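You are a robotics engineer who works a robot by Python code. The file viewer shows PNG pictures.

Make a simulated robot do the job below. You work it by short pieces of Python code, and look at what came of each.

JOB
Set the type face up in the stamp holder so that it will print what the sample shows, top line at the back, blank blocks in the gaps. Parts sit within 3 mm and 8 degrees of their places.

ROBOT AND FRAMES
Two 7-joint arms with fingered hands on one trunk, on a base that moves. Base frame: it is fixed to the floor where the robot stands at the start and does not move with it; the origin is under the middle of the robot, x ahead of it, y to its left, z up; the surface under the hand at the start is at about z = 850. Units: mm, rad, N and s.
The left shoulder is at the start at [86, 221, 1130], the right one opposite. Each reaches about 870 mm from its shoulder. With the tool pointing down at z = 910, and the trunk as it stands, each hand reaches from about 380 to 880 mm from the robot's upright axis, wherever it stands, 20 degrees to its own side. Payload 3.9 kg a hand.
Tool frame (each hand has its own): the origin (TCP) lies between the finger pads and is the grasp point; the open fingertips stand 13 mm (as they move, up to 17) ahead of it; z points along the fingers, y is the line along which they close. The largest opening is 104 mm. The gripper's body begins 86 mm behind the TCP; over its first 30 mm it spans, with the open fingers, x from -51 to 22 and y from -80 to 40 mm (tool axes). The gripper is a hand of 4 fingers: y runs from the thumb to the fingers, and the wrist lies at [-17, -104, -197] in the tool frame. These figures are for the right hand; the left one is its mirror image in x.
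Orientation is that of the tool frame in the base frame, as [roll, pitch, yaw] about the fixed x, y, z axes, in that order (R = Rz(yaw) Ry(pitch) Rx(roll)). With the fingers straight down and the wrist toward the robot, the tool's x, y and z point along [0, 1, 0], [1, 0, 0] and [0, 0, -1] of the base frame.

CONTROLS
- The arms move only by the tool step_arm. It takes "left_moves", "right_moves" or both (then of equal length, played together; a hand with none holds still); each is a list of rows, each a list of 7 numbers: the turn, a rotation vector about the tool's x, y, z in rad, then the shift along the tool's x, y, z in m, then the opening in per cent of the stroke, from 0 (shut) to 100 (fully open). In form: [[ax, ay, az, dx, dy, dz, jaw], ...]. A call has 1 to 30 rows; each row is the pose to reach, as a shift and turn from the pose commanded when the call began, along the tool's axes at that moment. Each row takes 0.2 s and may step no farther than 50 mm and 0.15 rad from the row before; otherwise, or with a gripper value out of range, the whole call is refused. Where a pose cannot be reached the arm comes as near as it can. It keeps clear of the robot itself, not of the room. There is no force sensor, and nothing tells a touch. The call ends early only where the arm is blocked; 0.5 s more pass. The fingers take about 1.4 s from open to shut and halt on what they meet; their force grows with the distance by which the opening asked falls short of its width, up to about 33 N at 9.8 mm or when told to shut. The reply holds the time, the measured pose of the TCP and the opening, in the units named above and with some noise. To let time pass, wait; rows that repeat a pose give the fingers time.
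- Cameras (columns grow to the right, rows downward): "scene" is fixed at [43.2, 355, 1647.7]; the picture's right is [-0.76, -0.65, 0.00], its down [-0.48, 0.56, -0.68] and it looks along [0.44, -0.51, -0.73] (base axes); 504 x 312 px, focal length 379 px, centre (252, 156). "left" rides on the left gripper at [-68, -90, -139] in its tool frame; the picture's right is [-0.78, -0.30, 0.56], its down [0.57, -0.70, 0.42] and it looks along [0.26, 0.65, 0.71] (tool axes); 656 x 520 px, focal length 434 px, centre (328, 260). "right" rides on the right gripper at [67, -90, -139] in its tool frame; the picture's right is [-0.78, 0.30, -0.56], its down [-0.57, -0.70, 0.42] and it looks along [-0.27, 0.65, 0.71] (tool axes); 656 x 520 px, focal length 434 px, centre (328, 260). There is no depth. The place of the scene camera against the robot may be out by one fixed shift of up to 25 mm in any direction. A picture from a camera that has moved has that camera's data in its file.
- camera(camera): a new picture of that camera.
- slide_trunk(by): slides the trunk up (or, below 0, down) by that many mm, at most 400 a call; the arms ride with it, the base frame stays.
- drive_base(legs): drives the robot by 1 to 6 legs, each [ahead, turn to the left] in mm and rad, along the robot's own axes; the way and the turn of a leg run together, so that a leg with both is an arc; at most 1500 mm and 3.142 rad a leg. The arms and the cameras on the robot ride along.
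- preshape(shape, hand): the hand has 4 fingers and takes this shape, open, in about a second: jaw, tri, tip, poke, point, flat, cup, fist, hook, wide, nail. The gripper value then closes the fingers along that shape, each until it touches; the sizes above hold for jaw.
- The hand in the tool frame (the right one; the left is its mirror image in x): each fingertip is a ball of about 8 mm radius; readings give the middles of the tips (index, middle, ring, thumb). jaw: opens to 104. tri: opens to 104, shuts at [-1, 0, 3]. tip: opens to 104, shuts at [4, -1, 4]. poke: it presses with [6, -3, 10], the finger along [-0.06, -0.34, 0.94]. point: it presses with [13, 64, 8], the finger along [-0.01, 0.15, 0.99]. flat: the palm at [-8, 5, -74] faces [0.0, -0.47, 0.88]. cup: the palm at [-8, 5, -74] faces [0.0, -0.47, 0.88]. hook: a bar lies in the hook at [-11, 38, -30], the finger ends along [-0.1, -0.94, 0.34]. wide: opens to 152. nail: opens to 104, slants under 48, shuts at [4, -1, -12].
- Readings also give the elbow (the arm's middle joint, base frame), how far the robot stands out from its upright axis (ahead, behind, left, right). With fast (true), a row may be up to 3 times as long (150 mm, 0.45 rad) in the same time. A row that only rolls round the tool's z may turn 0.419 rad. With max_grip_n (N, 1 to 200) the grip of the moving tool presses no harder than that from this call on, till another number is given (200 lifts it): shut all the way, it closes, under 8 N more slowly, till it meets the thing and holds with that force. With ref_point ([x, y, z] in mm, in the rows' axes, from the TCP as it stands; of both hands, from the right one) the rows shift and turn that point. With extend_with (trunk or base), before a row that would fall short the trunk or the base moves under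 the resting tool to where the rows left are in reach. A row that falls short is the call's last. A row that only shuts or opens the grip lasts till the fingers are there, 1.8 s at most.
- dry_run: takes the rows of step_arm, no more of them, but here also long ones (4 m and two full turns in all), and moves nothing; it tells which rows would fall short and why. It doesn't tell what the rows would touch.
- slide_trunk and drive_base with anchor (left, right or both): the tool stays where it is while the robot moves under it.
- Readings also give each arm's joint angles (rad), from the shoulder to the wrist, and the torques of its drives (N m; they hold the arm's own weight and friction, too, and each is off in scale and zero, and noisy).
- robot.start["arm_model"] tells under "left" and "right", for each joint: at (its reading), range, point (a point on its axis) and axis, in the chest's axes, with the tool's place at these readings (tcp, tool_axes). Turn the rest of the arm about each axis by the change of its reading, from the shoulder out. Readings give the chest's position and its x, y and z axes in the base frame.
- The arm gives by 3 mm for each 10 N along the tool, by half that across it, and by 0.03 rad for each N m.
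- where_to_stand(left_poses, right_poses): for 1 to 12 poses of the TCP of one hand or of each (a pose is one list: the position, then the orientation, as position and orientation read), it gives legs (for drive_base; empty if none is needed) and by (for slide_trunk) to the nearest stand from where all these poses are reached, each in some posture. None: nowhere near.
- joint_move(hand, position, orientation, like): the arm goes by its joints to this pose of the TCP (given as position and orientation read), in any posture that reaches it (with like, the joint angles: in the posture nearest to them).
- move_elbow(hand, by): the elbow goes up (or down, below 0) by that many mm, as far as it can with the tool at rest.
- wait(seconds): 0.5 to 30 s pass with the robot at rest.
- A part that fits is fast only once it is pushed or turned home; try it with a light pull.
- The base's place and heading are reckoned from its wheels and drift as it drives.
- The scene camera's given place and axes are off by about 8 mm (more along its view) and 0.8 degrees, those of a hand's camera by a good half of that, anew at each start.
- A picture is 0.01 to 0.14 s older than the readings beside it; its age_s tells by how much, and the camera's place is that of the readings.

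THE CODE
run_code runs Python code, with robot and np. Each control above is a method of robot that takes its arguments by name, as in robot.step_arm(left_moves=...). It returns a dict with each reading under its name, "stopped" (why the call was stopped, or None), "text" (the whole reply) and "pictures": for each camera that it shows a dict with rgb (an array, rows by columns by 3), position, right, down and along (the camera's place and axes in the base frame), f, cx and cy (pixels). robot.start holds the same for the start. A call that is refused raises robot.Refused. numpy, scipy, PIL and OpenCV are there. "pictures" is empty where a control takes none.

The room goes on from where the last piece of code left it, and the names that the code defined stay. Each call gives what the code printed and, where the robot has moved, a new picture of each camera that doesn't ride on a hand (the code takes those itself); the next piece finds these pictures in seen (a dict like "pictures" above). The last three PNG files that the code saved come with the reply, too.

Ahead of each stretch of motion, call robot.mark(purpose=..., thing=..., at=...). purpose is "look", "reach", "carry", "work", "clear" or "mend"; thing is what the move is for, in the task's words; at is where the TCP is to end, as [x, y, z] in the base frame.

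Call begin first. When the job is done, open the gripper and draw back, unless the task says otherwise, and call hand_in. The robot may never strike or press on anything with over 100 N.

Request:
begin()

```text
The code runs in /workdir/runs/start0.
time: 0.0
left_position: [530.9, 290.1, 1175.7]
left_orientation: [-3.141, -0.002, 1.572]
left_finger_gap: 103.6
left_shape: jaw
left_fingertips: [[-12.0, 58.9, 2.8], [11.1, 59.5, 4.0], [34.8, 59.8, 0.3], [0.1, -59.3, 1.1]]
left_joint angles: [0.902, 1.058, -0.024, 2.049, 1.15, -2.009, 0.698]
left_joint torques: [12.86, 7.0, 5.8, 0.87, -0.91, 0.43, -0.07]
left_elbow: [269.7, 443.5, 1083.4]
right_position: [545.0, -264.8, 1157.6]
right_orientation: [3.141, 0.001, 1.571]
right_finger_gap: 103.7
right_shape: jaw
right_fingertips: [[11.8, 59.4, 3.4], [-10.6, 59.9, 4.4], [-35.5, 58.6, 0.2], [0.2, -59.1, 0.5]]
right_joint angles: [0.915, 0.97, -0.089, 2.056, 1.058, -2.009, 0.724]
right_joint torques: [14.13, 4.81, 4.45, 1.93, -0.75, 0.73, 0.19]
right_elbow: [286.1, -424.9, 1069.1]
trunk travel left (down, up): [-575.0, 365.0]
robot x, y, heading: [1.0, -2.0, 0.003]
stands out: [623.0, 235.0, 523.0, 505.0]
chest position: [0.6, 0.8, 1122.0]
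chest axes: [[1.0, 0.0, -0.0002], [0.0, 1.0, 0.0], [0.0002, 0.0, 1.0]]
at 0 s; pictures: scene
```

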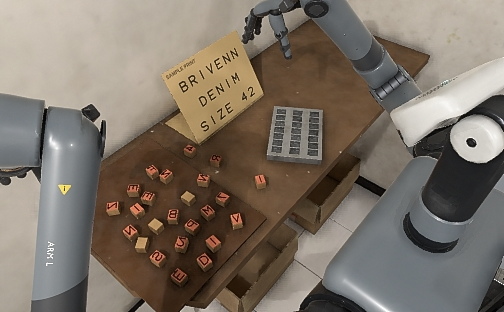

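```python
from PIL import Image
import json
def save(p,name,scale=1):
    im=Image.fromarray(p['rgb'])
    if scale!=1: im=im.resize((int(im.width*scale),int(im.height*scale)),Image.LANCZOS)
    im.save(name)
for c in ['scene','left','right']:
    r=robot.camera(camera=c)
    p=r['pictures'][c]
    print(c,{k:v for k,v in p.items() if k!='rgb'})
    save(p,c+'0.png',3 if c=='scene' else 2)
print(robot.start.keys())
print(robot.start['arm_model'])
```

```text
scene {'position': array([  43.2,  355. , 1647.7]), 'right': array([-0.7574, -0.653 ,  0.    ]), 'down': array([-0.4792,  0.5558, -0.6793]), 'along': array([ 0.4436, -0.5145, -0.7338]), 'f': 379.4, 'cx': 252.0, 'cy': 156.0, 'age_s': 0.018}
left {'position': array([ 441.6,  223.7, 1313.4]), 'right': array([-0.2972, -0.7755, -0.557 ]), 'down': array([-0.7007,  0.5734, -0.4246]), 'along': array([ 0.6486,  0.2641, -0.7138]), 'f': 433.9, 'cx': 328.0, 'cy': 260.0, 'age_s': 0.036}
right {'position': array([ 454.4, -198.5, 1296.4]), 'right': array([ 0.2979, -0.7759,  0.5561]), 'down': array([-0.7018, -0.5729, -0.4234]), 'along': array([ 0.6471, -0.2642, -0.7152]), 'f': 433.9, 'cx': 328.0, 'cy': 260.0, 'age_s': 0.028}
dict_keys(['stopped', 'text', 'time', 'left_position', 'left_orientation', 'left_finger_gap', 'left_shape', 'left_fingertips', 'left_joint angles', 'left_joint torques', 'left_elbow', 'right_position', 'right_orientation', 'right_finger_gap', 'right_shape', 'right_fingertips', 'right_joint angles', 'right_joint torques', 'right_elbow', 'trunk travel left (down, up)', 'robot x, y, heading', 'stands out', 'chest position', 'chest axes', 'pictures', 'arm_model'])
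{'left': {'at': [0.90303, 1.05819, -0.02426, 2.04867, 1.14982, -2.00905, 0.69743], 'range': [[-1.15192, 2.96706], [-0.40143, 2.56563], [-2.56563, 2.56563], [0.03491, 2.51327], [-2.86234, 2.86234], [-2.00713, 2.00713], [-3.00197, 3.00197]], 'point': [[69.8, 153.5, 0.1], [85.9, 220.7, 7.6], [135.4, 289.2, -12.1], [269.6, 441.8, -36.0], [326.0, 395.9, 50.6], [426.9, 308.3, 249.8], [460.0, 308.3, 205.8]], 'axis': [[0.0001, -0.9553, -0.2955], [0.6191, -0.232, 0.7502], [-0.5701, -0.7898, 0.2262], [0.5248, -0.562, -0.6393], [-0.2991, 0.5815, -0.7566], [-0.513, -0.7665, -0.3864], [-0.6017, 0.0, 0.7988]], 'slides': [False, False, False, False, False, False, False], 'tcp': [531.3, 291.5, 53.2], 'tool_axes': [[-0.0001, 1.0, -0.0001], [1.0, 0.0001, -0.0002], [-0.0002, -0.0001, -1.0]]}, 'right': {'at': [0.91385, 0.97093, -0.08866, 2.05652, 1.05715, -2.0094, 0.72344], 'range': [[-1.15192, 2.96706], [-0.40143, 2.56563], [-2.56563, 2.56563], [0.03491, 2.51327], [-2.86234, 2.86234], [-2.00713, 2.00713], [-3.00197, 3.00197]], 'point': [[69.8, -153.6, 0.1], [86.1, -220.7, 7.7], [139.9, -284.5, -16.0], [284.9, -424.7, -50.4], [341.5, -374.7, 33.7], [440.5, -281.9, 231.5], [473.6, -282.0, 187.5]], 'axis': [[-0.0001, -0.9553, 0.2955], [-0.6105, -0.234, -0.7566], [0.6203, -0.7352, -0.2732], [-0.4364, -0.6129, 0.6587], [0.2867, 0.5992, 0.7475], [0.5284, -0.7497, 0.3984], [0.6017, -0.0003, -0.7987]], 'slides': [False, False, False, False, False, False, False], 'tcp': [544.9, -265.2, 34.9], 'tool_axes': [[0.0004, 1.0, -0.0001], [1.0, -0.0004, -0.0001], [-0.0001, -0.0001, -1.0]]}}
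at 0 s; pictures: scene0.png, left0.png, right0.png
```

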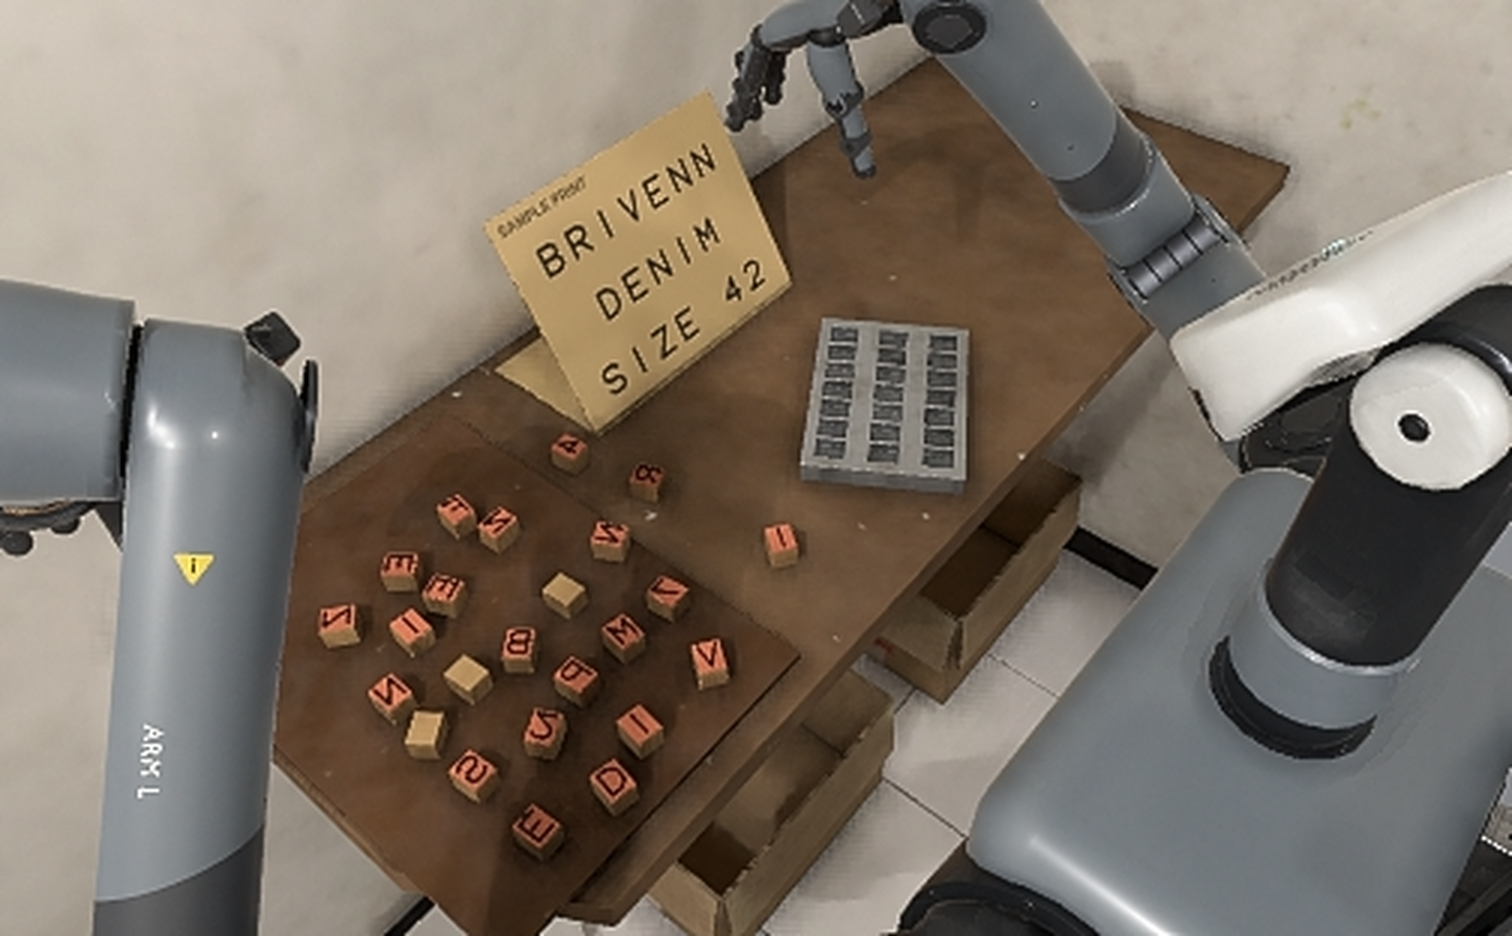

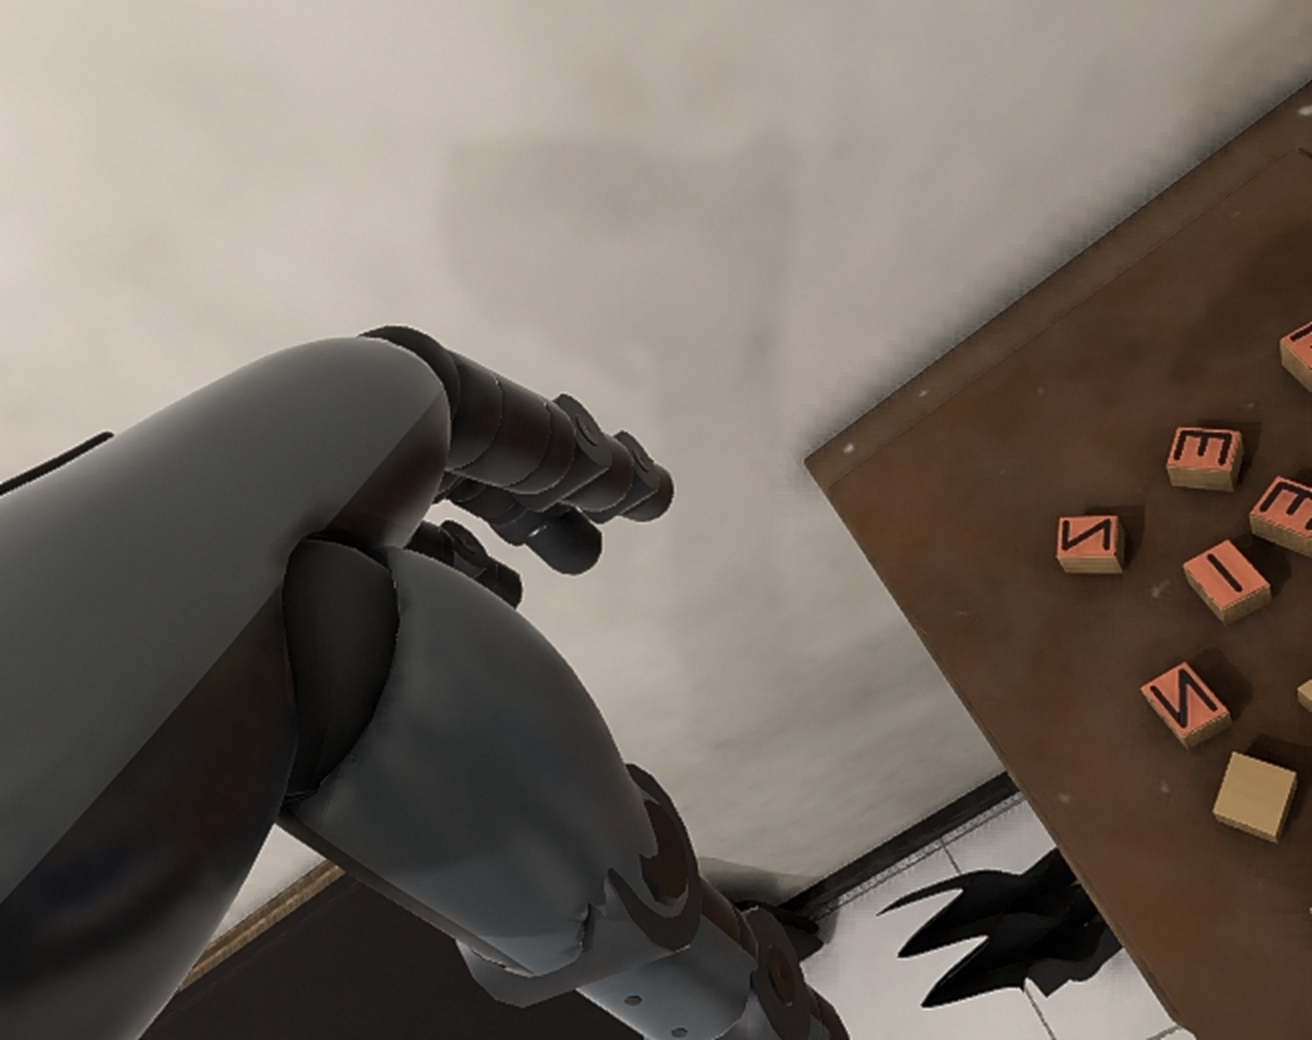

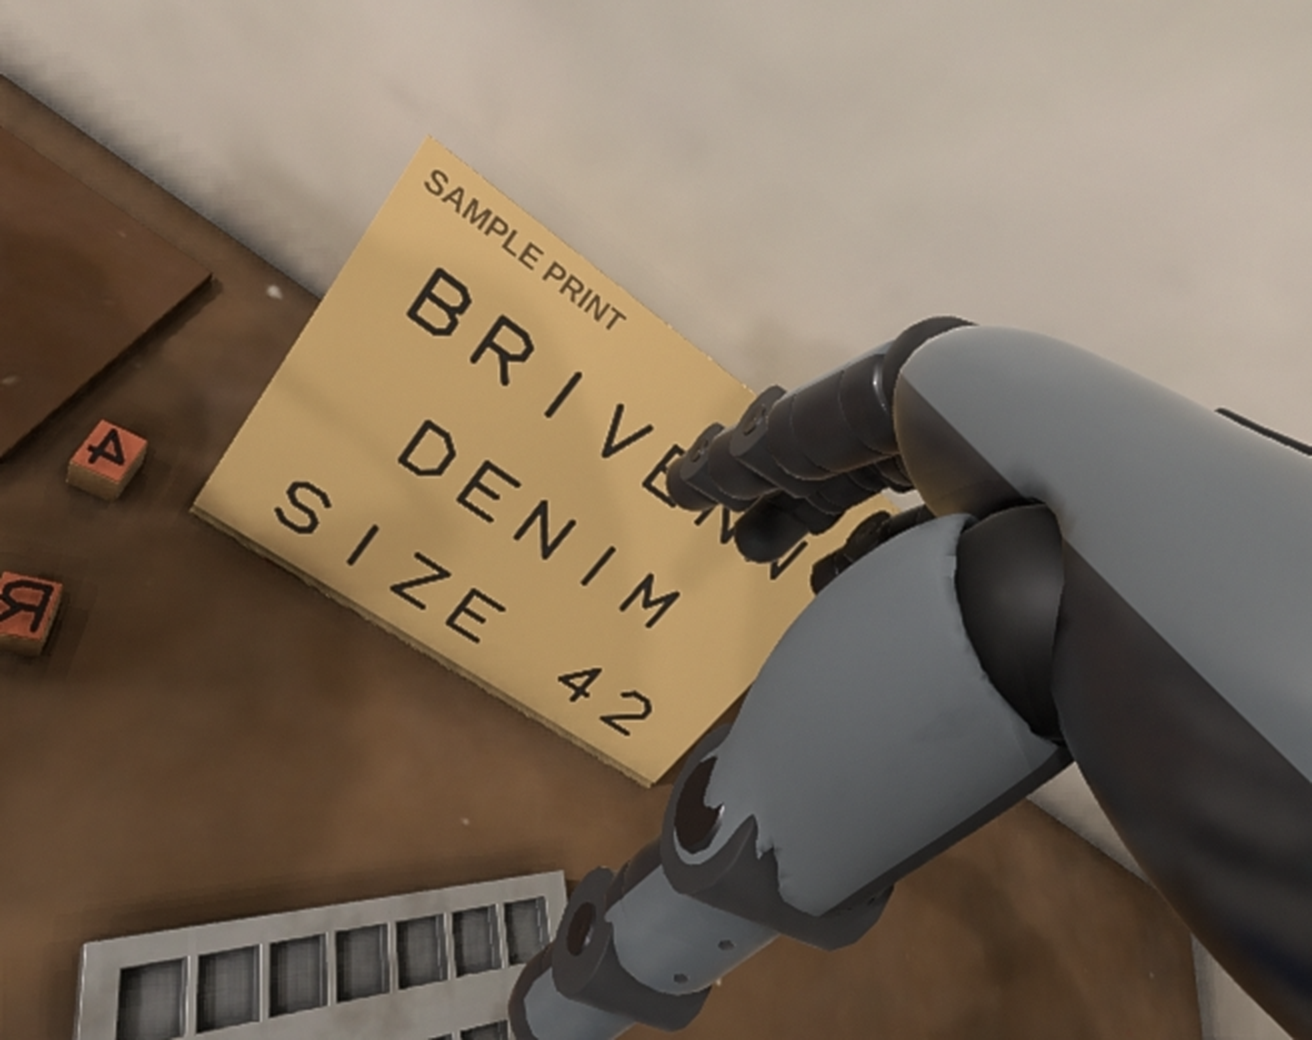

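```python
import cv2
from scipy.spatial.transform import Rotation as Rot
def proj(p,P):
    P=np.asarray(P,float); d=P-p['position']
    z=d@p['along']
    return np.stack([p['cx']+p['f']*(d@p['right'])/z, p['cy']+p['f']*(d@p['down'])/z],-1)
def ray(p,u,v):
    d=p['along']+p['right']*(u-p['cx'])/p['f']+p['down']*(v-p['cy'])/p['f']
    return d/np.linalg.norm(d)
def back(p,u,v,z):
    d=ray(p,u,v); return p['position']+d*(z-p['position'][2])/d[2]
def rect(p,z,x0,x1,y0,y1,s=2,grid=50,rgb=None,off=-0.5):
    # top view: up = +x, left = +y
    H=int((x1-x0)*s);W=int((y1-y0)*s)
    xs=x1-(np.arange(H)+.5)/s; ys=y1-(np.arange(W)+.5)/s
    X,Y=np.meshgrid(xs,ys,indexing='ij')
    uv=proj(p,np.stack([X,Y,np.full_like(X,z)],-1)).astype(np.float32)+np.float32(off)
    im=cv2.remap(p['rgb'] if rgb is None else rgb,uv[...,0],uv[...,1],cv2.INTER_CUBIC)
    if grid:
        im=im.copy()
        for x in np.arange(np.ceil(x0/grid)*grid,x1,grid):
            r=int((x1-x)*s); cv2.line(im,(0,r),(12,r),(0,255,0),1); cv2.putText(im,str(int(x)),(14,r+4),0,0.45,(0,255,0),1)
            for y in np.arange(np.ceil(y0/grid)*grid,y1,grid):
                cv2.drawMarker(im,(int((y1-y)*s),r),(0,255,255),cv2.MARKER_CROSS,6)
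        for y in np.arange(np.ceil(y0/grid)*grid,y1,grid):
            c=int((y1-y)*s); cv2.putText(im,str(int(y)),(c-12,14),0,0.45,(0,255,0),1)
    return im
# average several still pictures
def avg(c,n=6):
    ps=[robot.camera(camera=c)['pictures'][c] for _ in range(n)]
    p=dict(ps[-1]); p['rgb']=np.mean([q['rgb'].astype(float) for q in ps],0).round().astype(np.uint8)
    for k in ['position','right','down','along']: p[k]=np.mean([q[k] for q in ps],0)
    return p
S0=avg('scene',10);L0=avg('left');R0=avg('right')
Image.fromarray(rect(S0,872,250,750,-350,350,2)).save('a.png')
Image.fromarray(rect(S0,872,280,700,-60,340,3)).save('b.png')
print(robot.camera(camera='scene')['text'])
```

```text
taken
at 0 s; pictures: a.png, b.png
```

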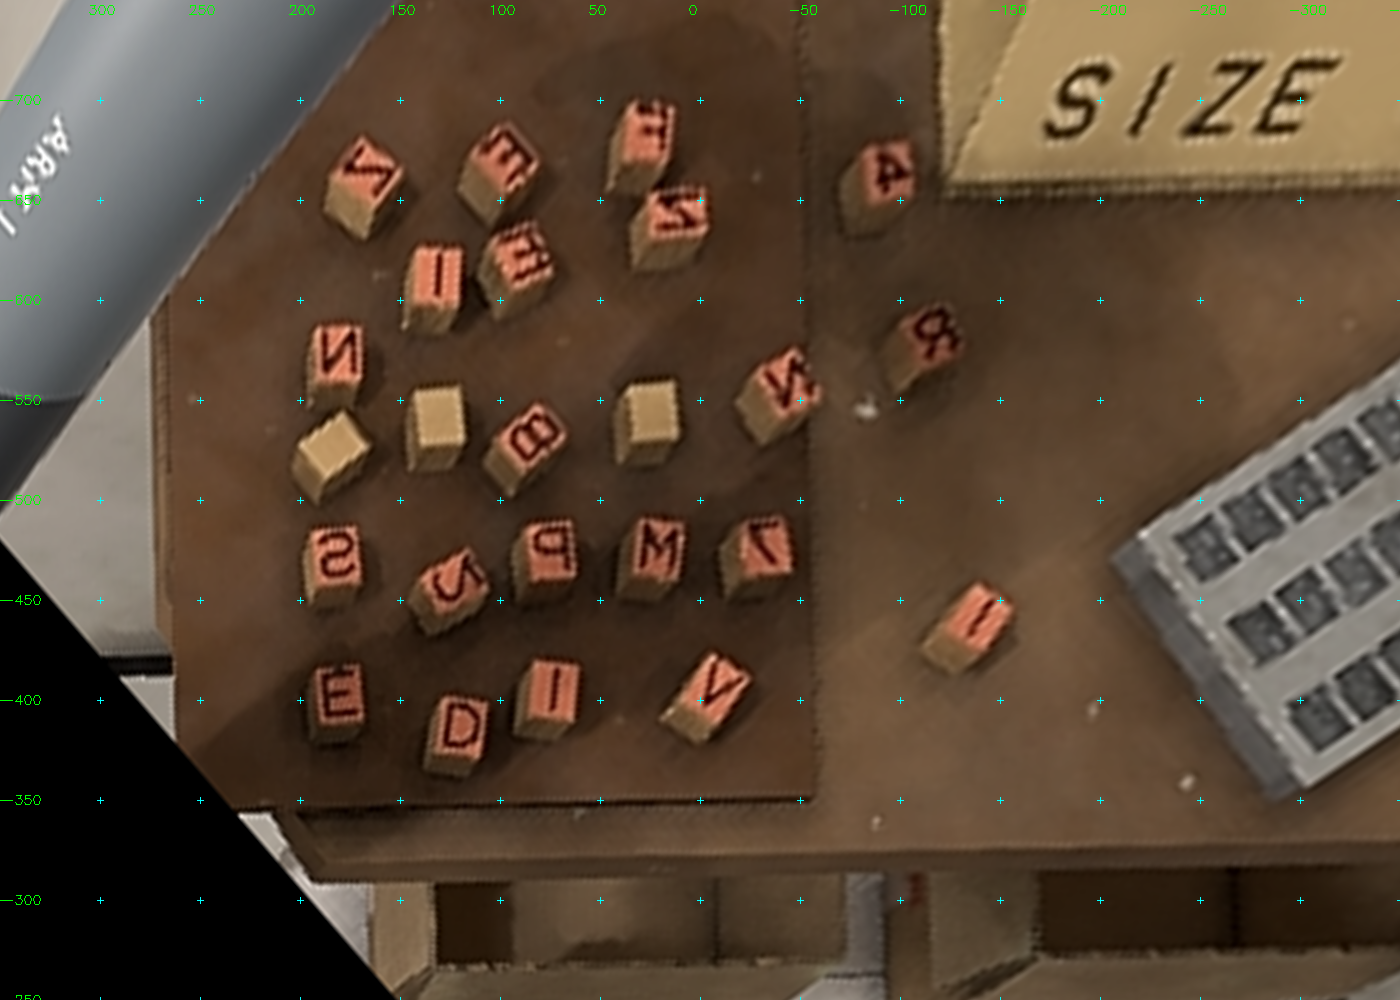

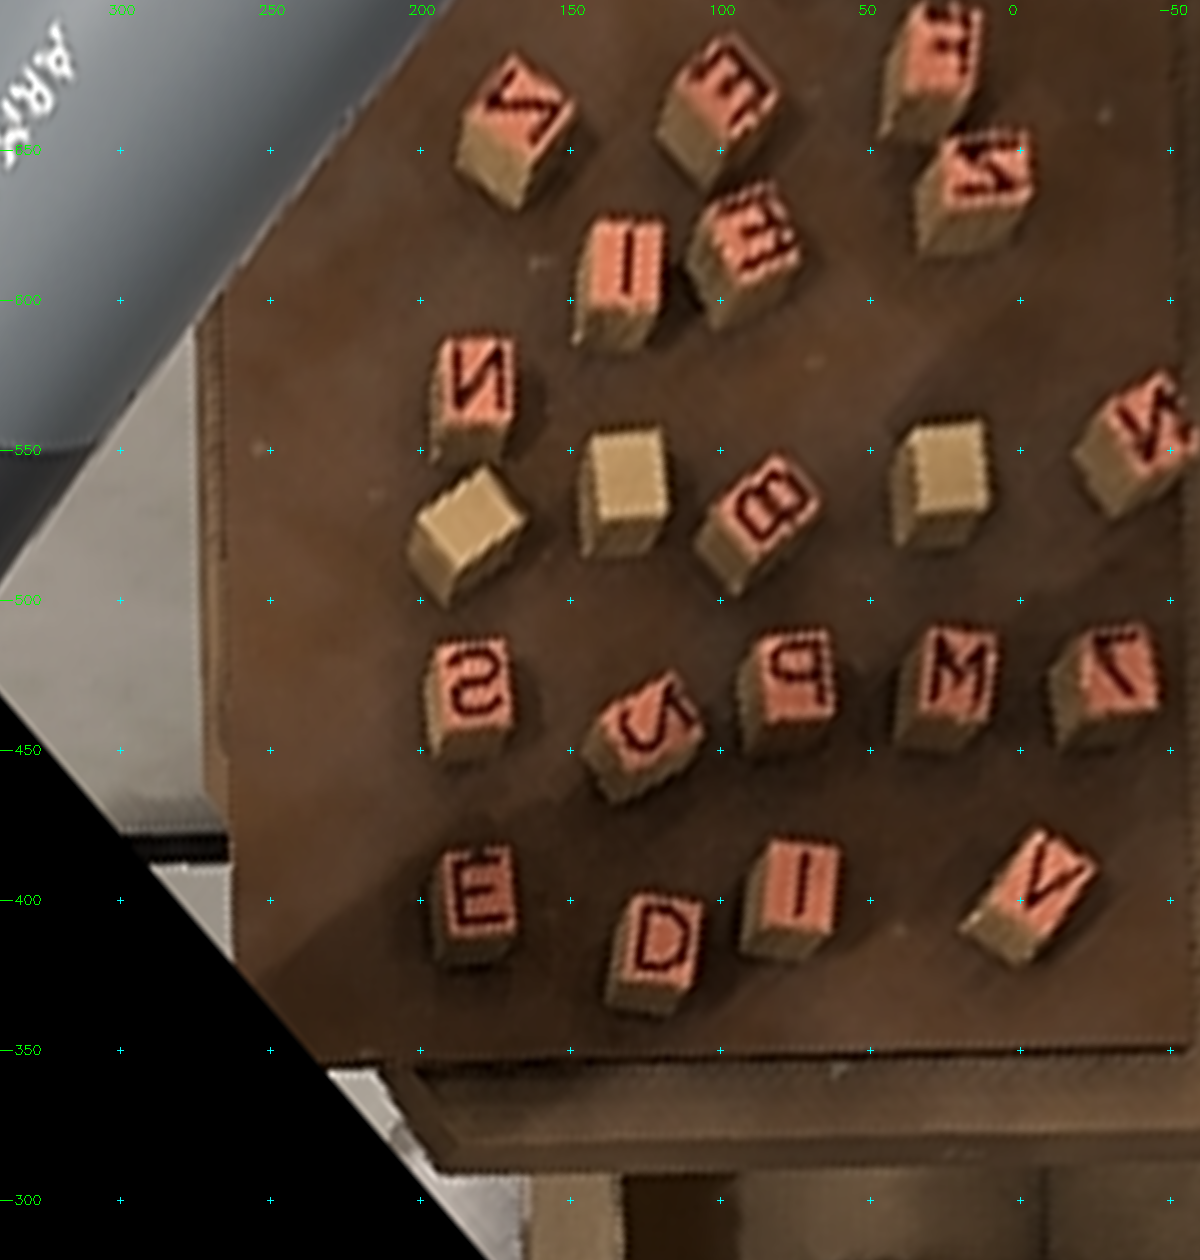

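```python
Image.fromarray(rect(S0,872,300,700,-520,-60,2.5)).save('a.png')
Image.fromarray(rect(R0,872,400,720,-420,-40,3)).save('b.png')
Image.fromarray(rect(L0,872,450,750,0,300,3)).save('c.png')
```

```text
at 0 s; pictures: a.png, b.png, c.png
```

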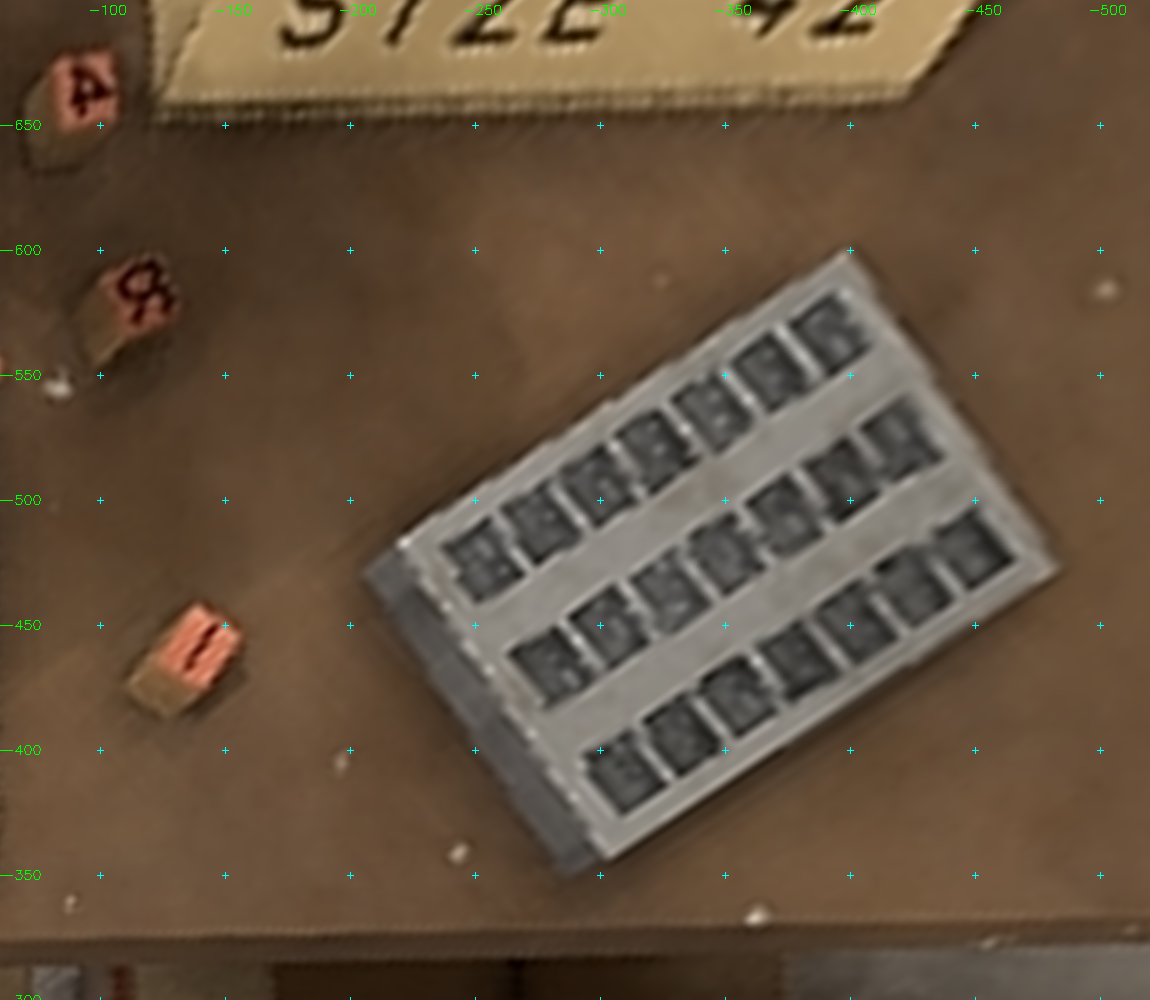

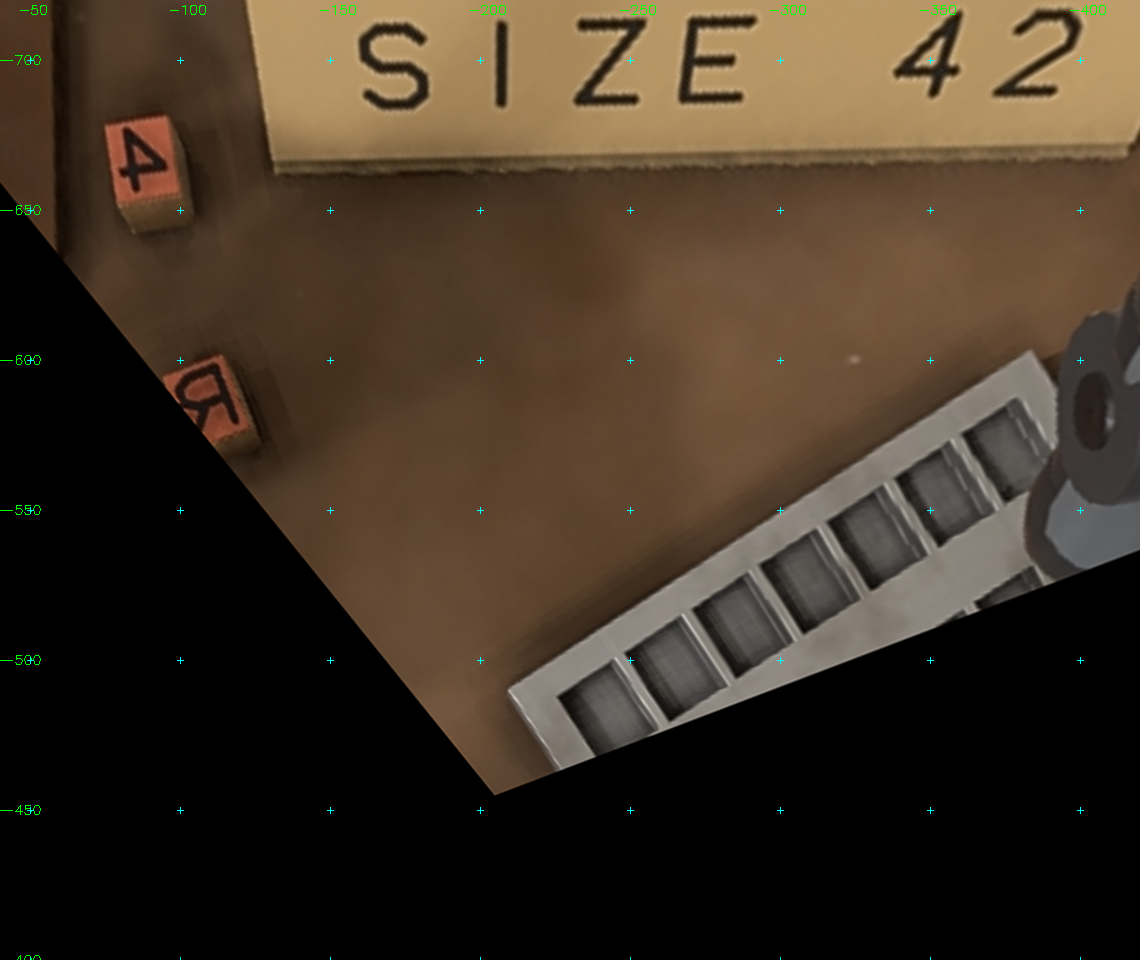

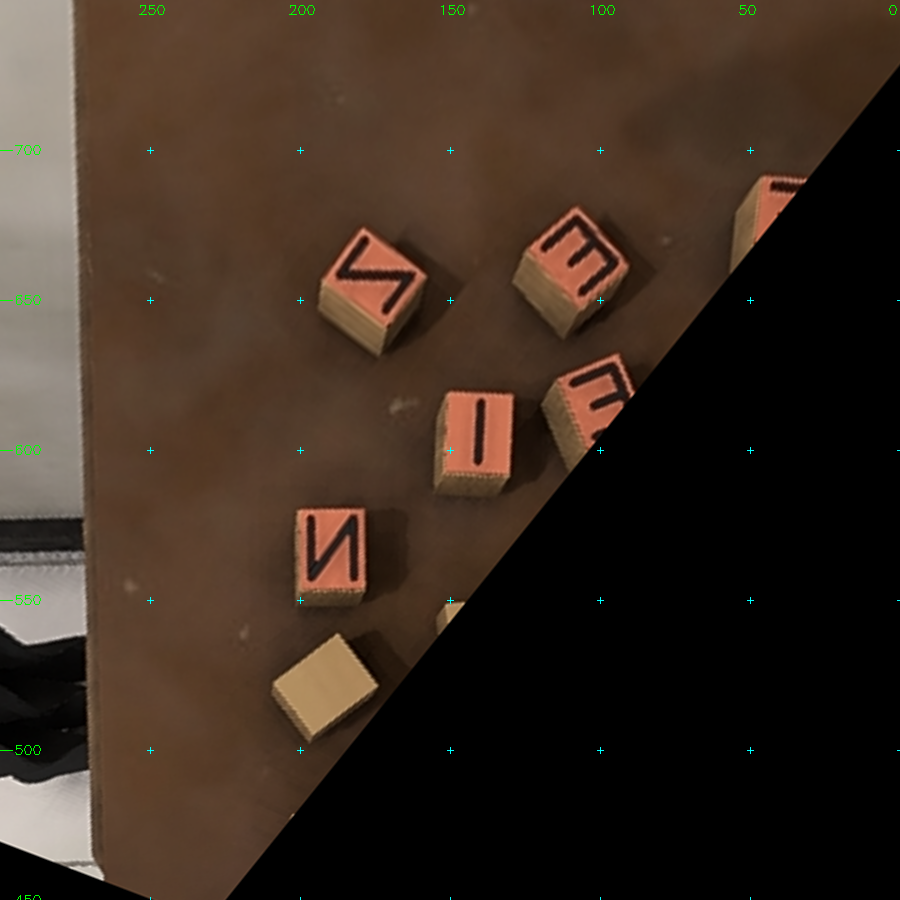

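```python
for i in range(4):
    r=robot.camera(camera='right'); p=r['pictures']['right']; print(p['position'],p['along'],p['right'],p['age_s'])
print(r.keys())
# sample rectified by its corners in the scene picture
src=np.float32([[486,222],[708,92],[792,284],[597,430]])/3-0.5
dst=np.float32([[0,0],[900,0],[900,600],[0,600]])
Hm=cv2.getPerspectiveTransform(src,dst)
Image.fromarray(cv2.warpPerspective(S0['rgb'],Hm,(900,600),flags=cv2.INTER_CUBIC)).save('a.png')
im=Image.fromarray(R0['rgb']).crop((20,420,300,520)).resize((1400,500),Image.BICUBIC); im.save('b.png')
im=Image.fromarray(L0['rgb']).crop((510,190,656,430)).resize((730,1200),Image.BICUBIC); im.save('c.png')
d=robot.dry_run(right_moves=[[0,0,0,0.1,0,0.2,50]])
print(d)
```

```text
[ 454.4 -198.5 1296.4] [ 0.6471 -0.2642 -0.7152] [ 0.2979 -0.7759  0.5561] 0.028
[ 454.4 -198.5 1296.4] [ 0.6471 -0.2642 -0.7152] [ 0.2979 -0.7759  0.5561] 0.028
[ 454.4 -198.5 1296.4] [ 0.6471 -0.2642 -0.7152] [ 0.2979 -0.7759  0.5561] 0.028
[ 454.4 -198.5 1296.4] [ 0.6471 -0.2642 -0.7152] [ 0.2979 -0.7759  0.5561] 0.028
dict_keys(['stopped', 'text', 'taken', 'pictures'])
{'stopped': None, 'text': 'every row is in reach\nright fingertips at the last pose, as now bent (base frame): [[604.0, -153.0, 954.0], [605.0, -176.0, 953.0], [604.0, -200.0, 957.0], [485.0, -165.0, 956.0]]', 'every row is in reach': '', 'right fingertips at the last pose, as now bent (base frame)': [[604.0, -153.0, 954.0], [605.0, -176.0, 953.0], [604.0, -200.0, 957.0], [485.0, -165.0, 956.0]], 'pictures': {}}
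at 0 s; pictures: scene, a.png, b.png, c.png
```

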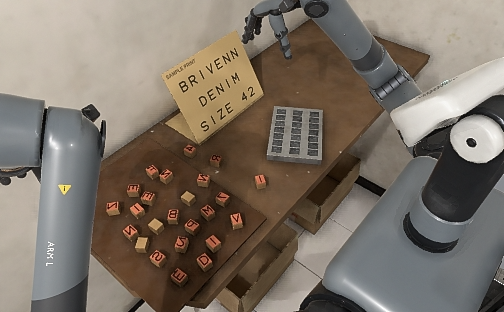

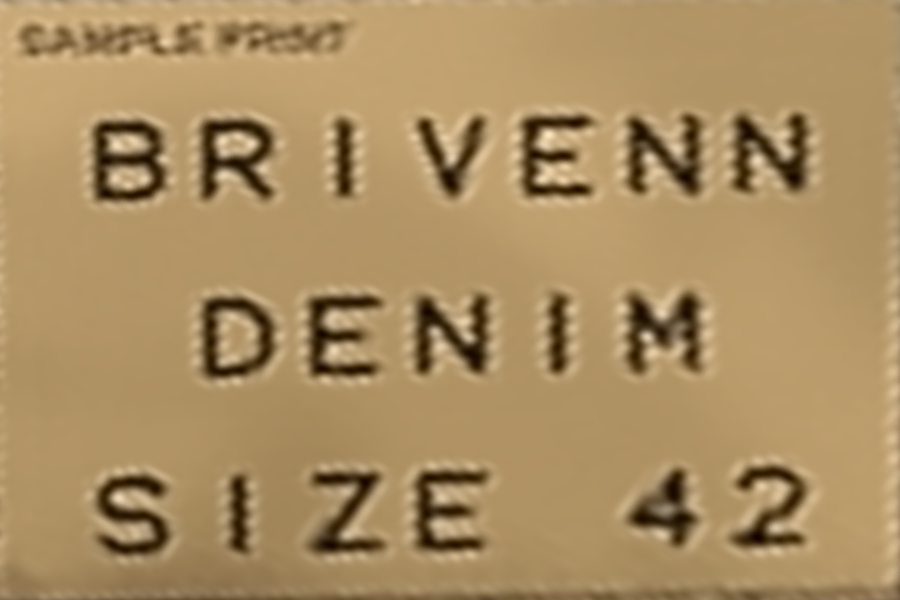

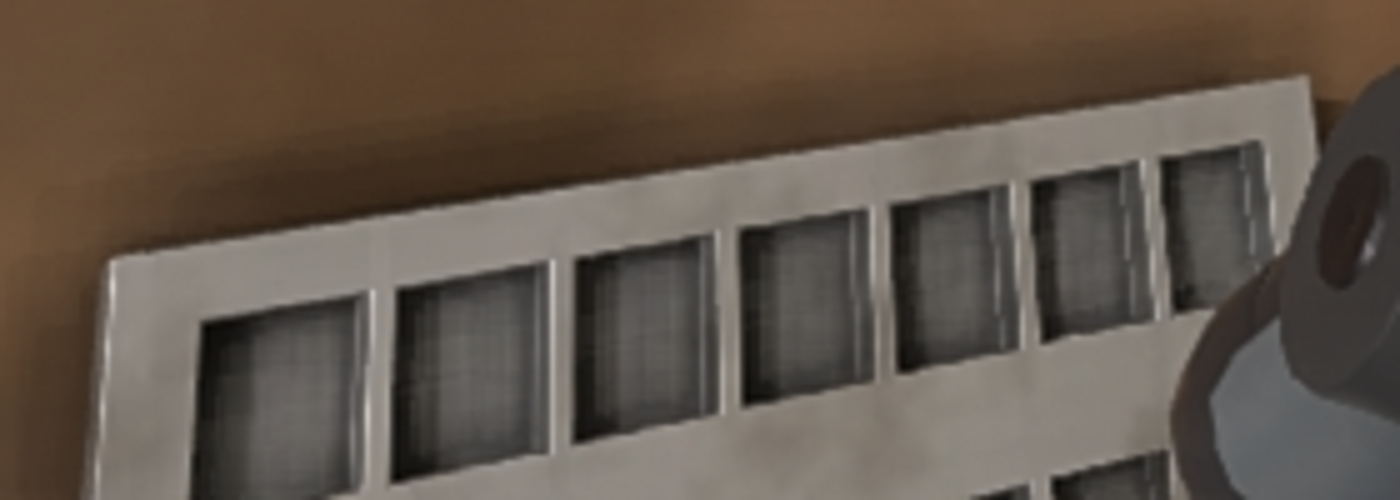

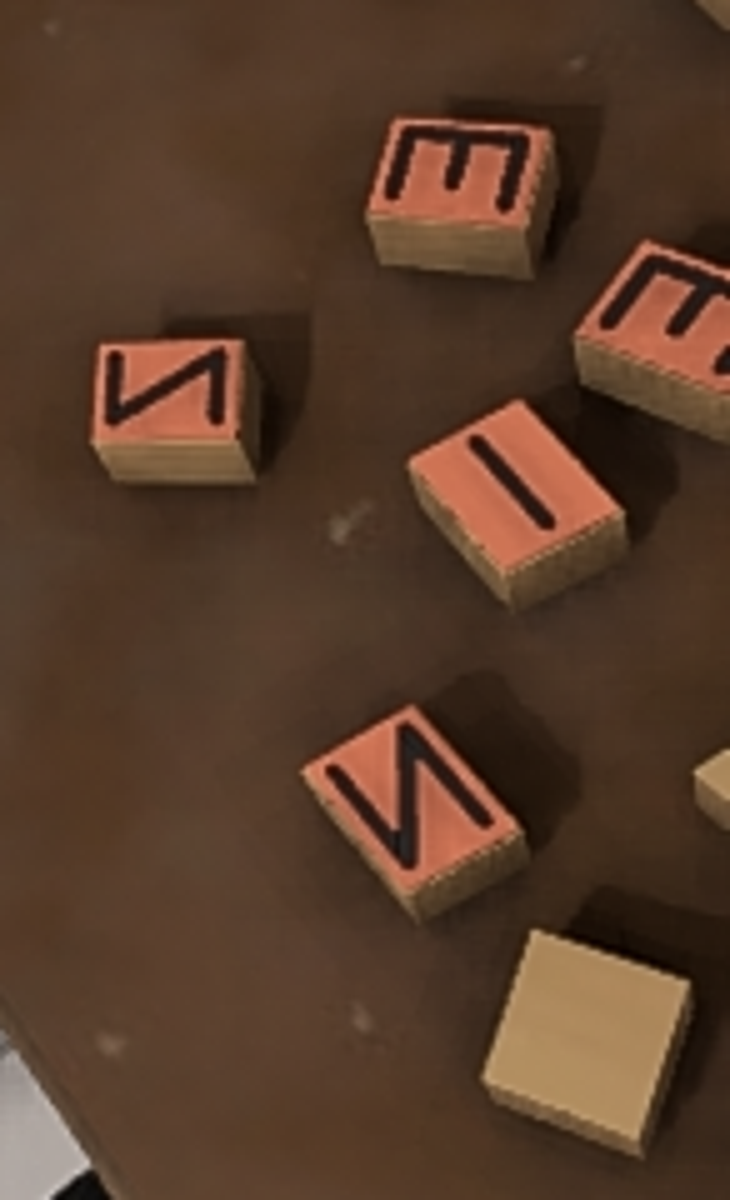

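```python
from scipy.optimize import least_squares
AM=robot.start['arm_model']
def fk(q,h='right',full=False):
    m=AM[h]; R=np.eye(3); t=np.zeros(3); pts=[]
    for i in range(7):
        a=np.array(m['axis'][i]);a=a/np.linalg.norm(a);p=np.array(m['point'][i])
        pts.append(R@p+t)
        Ri=Rot.from_rotvec(a*(q[i]-m['at'][i])).as_matrix()
        t=R@(p-Ri@p)+t; R=R@Ri
    T=R@np.array(m['tcp'])+t; Rt=R@np.array(m['tool_axes']).T
    return (T,Rt,pts) if full else (T,Rt)
def Rdown(psi):
    c,s=np.cos(np.radians(psi)),np.sin(np.radians(psi))
    return np.array([[-s,c,0],[c,s,0],[0,0,-1.]]).T
def ik(P,R,chest,h='right',q0=None,w=0.02):
    m=AM[h]; lo,hi=np.array(m['range']).T
    q0=np.clip(np.array(m['at'] if q0 is None else q0),lo+0.031,hi-0.031)
    def f(q):
        T,Rt=fk(q,h)
        return np.r_[(T+chest-P)/10,Rot.from_matrix(Rt@R.T).as_rotvec()*20,w*(q-q0)]
    s=least_squares(f,q0,bounds=(lo+0.03,hi-0.03),max_nfev=60)
    return s.x,np.linalg.norm(s.fun[:6])
import time
t0=time.time()
for dz in [0,150]:
  ch=np.array([0,0,1122.+dz])
  for name,P in [('hold',[480,-340,875]),('E',[402,182,872]),('Z',[660,175,872]),('mid',[550,30,872])]:
    out=[]
    for sg in [1,-1]:
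        q=None;last=None
        for psi in range(30,30+sg*200,sg*15):
            q,e=ik(np.array(P),Rdown(psi),ch,q0=q)
            if e>0.1: break
            last=psi
        out.append(last)
    print(dz,name,out,time.time()-t0)
```

```text
0 hold [210, -105] 4.909380674362183
0 E [225, -90] 11.398430109024048
0 Z [75, -30] 13.637988567352295
0 mid [225, -120] 18.12312340736389
150 hold [210, -165] 26.47745442390442
150 E [195, -75] 32.44650936126709
150 Z [45, 0] 35.10879373550415
150 mid [150, -105] 41.62716865539551
at 0 s; pictures: none, as the robot has not moved
```

```python
CMD={'P':np.array([545.,-265.,1157.5]),'R':Rdown(0),'jaw':100.}
def row(P,R,jaw,base=None):
    b=base or CMD
    return [float(x) for x in np.r_[Rot.from_matrix(b['R'].T@R).as_rotvec(),b['R'].T@(np.asarray(P,float)-b['P'])/1000,jaw]]
def dry(seq):
    rows=[row(P,Rdown(psi),50) for P,psi in seq]
    try:
        return robot.dry_run(right_moves=rows)['text'].split('\nright fingertips')[0]
    except robot.Refused as e: return 'REF '+str(e)
H=[480,-340,880];Hup=[480,-340,930]
tests={'D173':([387,122],173),'E182':([402,182],182),'2':([462,125],125),'Z':([660,175],52),'E40':([665,105],40),'N95':([640,15],95),'bl':([520,190],-52),'I':([440,-137],-42),'V':([405,-8],-37),'D83':([387,122],83),'E92':([402,182],92),'N0':([568,190],0),'S':([470,185],2),'I2':([405,75],-2),'B':([530,85],-42)}
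for k,(xy,psi) in tests.items():
    mid=(np.array(xy)+[480,-340])/2
    print(k,dry([(Hup,33),(np.r_[mid,930],(33+psi)/2),(xy+[930],psi),(xy+[870],psi),(xy+[930],psi),(np.r_[mid,930],(33+psi)/2),(Hup,33),(H,33)]))
for xy in [[475,-245],[570,-385],[390,-300],[485,-440]]:
    print(xy,dry([(Hup,33),(xy+[930],33),(xy+[875],33)]),'|',dry([(Hup,0),(xy+[930],-57),(xy+[875],-57)]))
```

```text
D173 every row is in reach
E182 right hand would fall short: row 3, 4, 5, 6 (row 3: the arm would meet the robot's body; short by 92.0 mm and 1.728 rad; another posture of the arm reaches the last pose; with extend_with the robot looks for a place from which the rows are in reach)
2 every row is in reach
Z every row is in reach
E40 every row is in reach
N95 every row is in reach
bl every row is in reach
I right hand would fall short: row 3, 4, 5, 6 (row 3: joint 4, 6 at its end (1 is at the shoulder); short by 62.0 mm and 0.401 rad; another posture of the arm reaches the last pose; with extend_with the robot looks for a place from which the rows are in reach)
V right hand would fall short: row 3, 4, 5, 6 (row 3: joint 4, 6 at its end (1 is at the shoulder); short by 152.0 mm and 0.541 rad; another posture of the arm reaches the last pose; with extend_with the robot looks for a place from which the rows are in reach)
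D83 every row is in reach
E92 every row is in reach
N0 every row is in reach
S every row is in reach
I2 every row is in reach
B every row is in reach
[475, -245] every row is in reach | every row is in reach
[570, -385] every row is in reach | every row is in reach
[390, -300] every row is in reach | right hand would fall short: row 2, 3 (row 2: joint 4, 6 at its end (1 is at the shoulder); short by 44.0 mm and 0.419 rad; another posture of the arm reaches the last pose; with extend_with the robot looks for a place from which the rows are in reach)
[485, -440] every row is in reach | every row is in reach
at 0 s; pictures: scene
```

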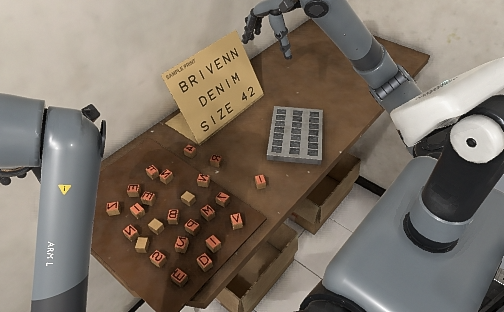

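```python
def rodr(a,t):
    K=np.array([[0,-a[2],a[1]],[a[2],0,-a[0]],[-a[1],a[0],0]]);return np.eye(3)+np.sin(t)*K+(1-np.cos(t))*K@K
_m=AM['right'];_ax=np.array(_m['axis']);_ax/=np.linalg.norm(_ax,axis=1)[:,None];_pt=np.array(_m['point']);_at=np.array(_m['at']);_lo,_hi=np.array(_m['range']).T
_tcp=np.array(_m['tcp']);_tR=np.array(_m['tool_axes']).T
def fkJ(q):
    R=np.eye(3);t=np.zeros(3);A=[];Pp=[]
    for i in range(7):
        A.append(R@_ax[i]);Pp.append(R@_pt[i]+t)
        Ri=rodr(_ax[i],q[i]-_at[i]);t=R@(_pt[i]-Ri@_pt[i])+t;R=R@Ri
    T=R@_tcp+t;A=np.array(A);Pp=np.array(Pp)
    return T,R@_tR,np.vstack([np.cross(A,T-Pp).T/300,A.T]),Pp
def ikf(P,R,ch,q,it=40):
    q=q.copy()
    for k in range(it):
        T,Rt,J,Pp=fkJ(q)
        e=np.r_[(P-ch-T)/300,cv2.Rodrigues(R@Rt.T)[0].ravel()]
        Ji=J.T@np.linalg.inv(J@J.T+1e-4*np.eye(6))
        g=0.02*(1/(q-_lo+.05)**2-1/(_hi-q+.05)**2)
        n=(np.eye(7)-Ji@J)@g; n*=min(1,0.1/(np.linalg.norm(n)+1e-9))
        dq=Ji@e+n*(k<it-8); dq*=min(1,0.3/(np.abs(dq).max()+1e-9))
        q=np.clip(q+dq,_lo,_hi)
    return q,np.linalg.norm(e),Pp+ch
T2={'D173':([387,122],173),'E182':([402,182],182),'Z':([660,175],52),'E40':([665,105],40),'N95':([640,15],95),'bl':([520,190],-52),'I':([440,-137],-42),'V':([405,-8],-37),'N0':([568,190],0),'S':([470,185],2),'I2':([405,75],-2),'B':([530,85],-42),'4':([667,-87],7),'h1':([390,-300],33),'h2':([570,-385],33),'h-57':([465,-410],-57)}
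for dz,dx in [(0,0),(50,0),(100,0),(150,0),(50,-50),(0,-60)]:
    ch=np.array([dx,0,1122.+dz]);o=[]
    for k,(xy,psi) in T2.items():
        mm=[]
        for z in [925,870]:
            q=_at.copy()
            for f in [0,0.5,1]:
                q,e,Pp=ikf(np.array([480,-340,z])*(1-f)+f*np.r_[xy,z],Rdown(33+f*(psi-33)),ch,q,25)
            mg=np.minimum(q-_lo,_hi-q); mm.append((mg.min() if e<0.01 else -e,int(mg.argmin())+1))
        o.append('%s %.2f(j%d)'%(k,*min(mm)))
    print(dz,dx,'; '.join(o))
```

```text
0 0 D173 0.41(j6); E182 0.31(j6); Z 0.56(j2); E40 0.73(j2); N95 0.64(j6); bl 0.26(j6); I 0.00(j6); V -0.07(j2); N0 0.48(j6); S 0.27(j6); I2 0.04(j2); B 0.25(j6); 4 0.67(j6); h1 -0.08(j4); h2 0.67(j4); h-57 0.16(j4)
50 0 D173 0.45(j6); E182 0.35(j6); Z 0.50(j2); E40 0.67(j2); N95 0.69(j6); bl 0.11(j6); I 0.10(j6); V 0.02(j2); N0 0.43(j2); S 0.27(j6); I2 0.14(j6); B 0.07(j6); 4 0.70(j6); h1 -0.03(j4); h2 0.69(j4); h-57 0.21(j4)
100 0 D173 0.47(j6); E182 0.30(j2); Z 0.43(j2); E40 0.61(j2); N95 0.73(j6); bl 0.10(j2); I 0.21(j6); V 0.12(j6); N0 0.38(j2); S 0.30(j6); I2 0.24(j6); B 0.08(j6); 4 0.75(j6); h1 0.02(j4); h2 0.73(j4); h-57 0.27(j6)
150 0 D173 0.49(j6); E182 0.18(j2); Z 0.31(j2); E40 0.54(j2); N95 0.63(j2); bl -0.04(j2); I 0.29(j6); V 0.22(j6); N0 0.33(j2); S 0.37(j2); I2 0.34(j6); B 0.13(j6); 4 0.80(j2); h1 0.10(j4); h2 0.80(j4); h-57 0.38(j6)
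50 -50 D173 0.38(j6); E182 0.17(j2); Z -0.09(j4); E40 0.55(j2); N95 -0.03(j4); bl 0.05(j2); I 0.18(j4); V 0.03(j6); N0 0.39(j2); S 0.40(j6); I2 0.22(j6); B 0.11(j6); 4 0.78(j6); h1 0.11(j4); h2 0.87(j6); h-57 0.32(j6)
0 -60 D173 0.33(j6); E182 0.15(j6); Z -0.09(j4); E40 0.58(j2); N95 -0.04(j4); bl 0.12(j2); I 0.16(j4); V 0.04(j2); N0 0.44(j2); S 0.42(j6); I2 0.28(j6); B 0.32(j6); 4 0.75(j6); h1 0.11(j4); h2 0.81(j6); h-57 0.35(j4)
at 0 s; pictures: none, as the robot has not moved
```

```python
robot.mark(purpose='reach',thing='type block B',at=[530,90,870])
r=robot.preshape(shape='tip',hand='right');print(r['text'])
r=robot.slide_trunk(by=110,anchor='right');print(r['text'])
LAST=r
p=robot.camera(camera='right')['pictures']['right'];save(p,'a.png',2);R1=p
```

```text
time: 0.9
left_position: [530.9, 290.1, 1175.7]
left_orientation: [-3.141, -0.002, 1.572]
left_finger_gap: 103.6
left_shape: jaw
left_fingertips: [[-12.0, 58.9, 2.8], [11.1, 59.5, 4.0], [34.8, 59.8, 0.3], [0.1, -59.3, 1.1]]
left_joint angles: [0.902, 1.058, -0.024, 2.049, 1.15, -2.009, 0.698]
left_joint torques: [12.83, 7.02, 5.72, 0.82, -0.92, 0.49, -0.08]
left_elbow: [269.7, 443.5, 1083.4]
right_position: [545.0, -264.8, 1157.7]
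right_orientation: [3.141, 0.001, 1.571]
right_finger_gap: 98.2
right_shape: tip
right_fingertips: [[12.2, 57.5, 2.3], [-11.4, -3.1, -40.6], [-30.3, -6.6, -51.0], [0.2, -59.1, 0.5]]
right_joint angles: [0.915, 0.97, -0.089, 2.056, 1.058, -2.009, 0.724]
right_joint torques: [13.8, 5.18, 4.59, 1.94, -0.75, 0.75, 0.16]
right_elbow: [286.1, -424.9, 1069.1]
trunk travel left (down, up): [-575.0, 365.0]
robot x, y, heading: [1.0, -2.0, 0.003]
stands out: [613.0, 235.0, 523.0, 505.0]
chest position: [0.6, 0.8, 1122.0]
chest axes: [[1.0, 0.0, -0.0001], [0.0, 1.0, 0.0], [0.0001, 0.0, 1.0]]
time: 3.1
left_position: [530.9, 291.4, 1285.1]
left_orientation: [-3.141, -0.002, 1.572]
left_finger_gap: 103.6
left_shape: jaw
left_fingertips: [[-12.0, 58.9, 2.8], [11.1, 59.5, 4.0], [34.8, 59.8, 0.3], [0.1, -59.3, 1.1]]
left_joint angles: [0.909, 1.058, -0.026, 2.046, 1.152, -2.012, 0.698]
left_joint torques: [13.29, 6.95, 5.69, 0.52, -0.84, 0.4, -0.05]
left_elbow: [272.5, 440.9, 1195.7]
right_position: [546.0, -265.6, 1156.0]
right_orientation: [-3.14, 0.001, 1.571]
right_finger_gap: 98.2
right_shape: tip
right_fingertips: [[12.2, 57.5, 2.3], [-11.0, -2.6, -45.4], [-30.2, -6.7, -54.0], [0.2, -59.1, 0.5]]
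right_joint angles: [0.586, 0.946, -0.101, 2.203, 0.901, -1.82, 0.717]
right_joint torques: [13.15, 5.76, 5.37, 2.88, -0.77, 0.61, 0.18]
right_elbow: [234.0, -437.6, 1113.5]
trunk travel left (down, up): [-685.0, 255.0]
robot x, y, heading: [1.0, -2.0, 0.003]
stands out: [613.0, 235.0, 522.0, 519.0]
chest position: [-0.8, -0.6, 1229.3]
chest axes: [[1.0, 0.0, -0.0001], [0.0, 1.0, 0.0], [0.0001, 0.0, 1.0]]
at 3 s; pictures: scene, a.png
```

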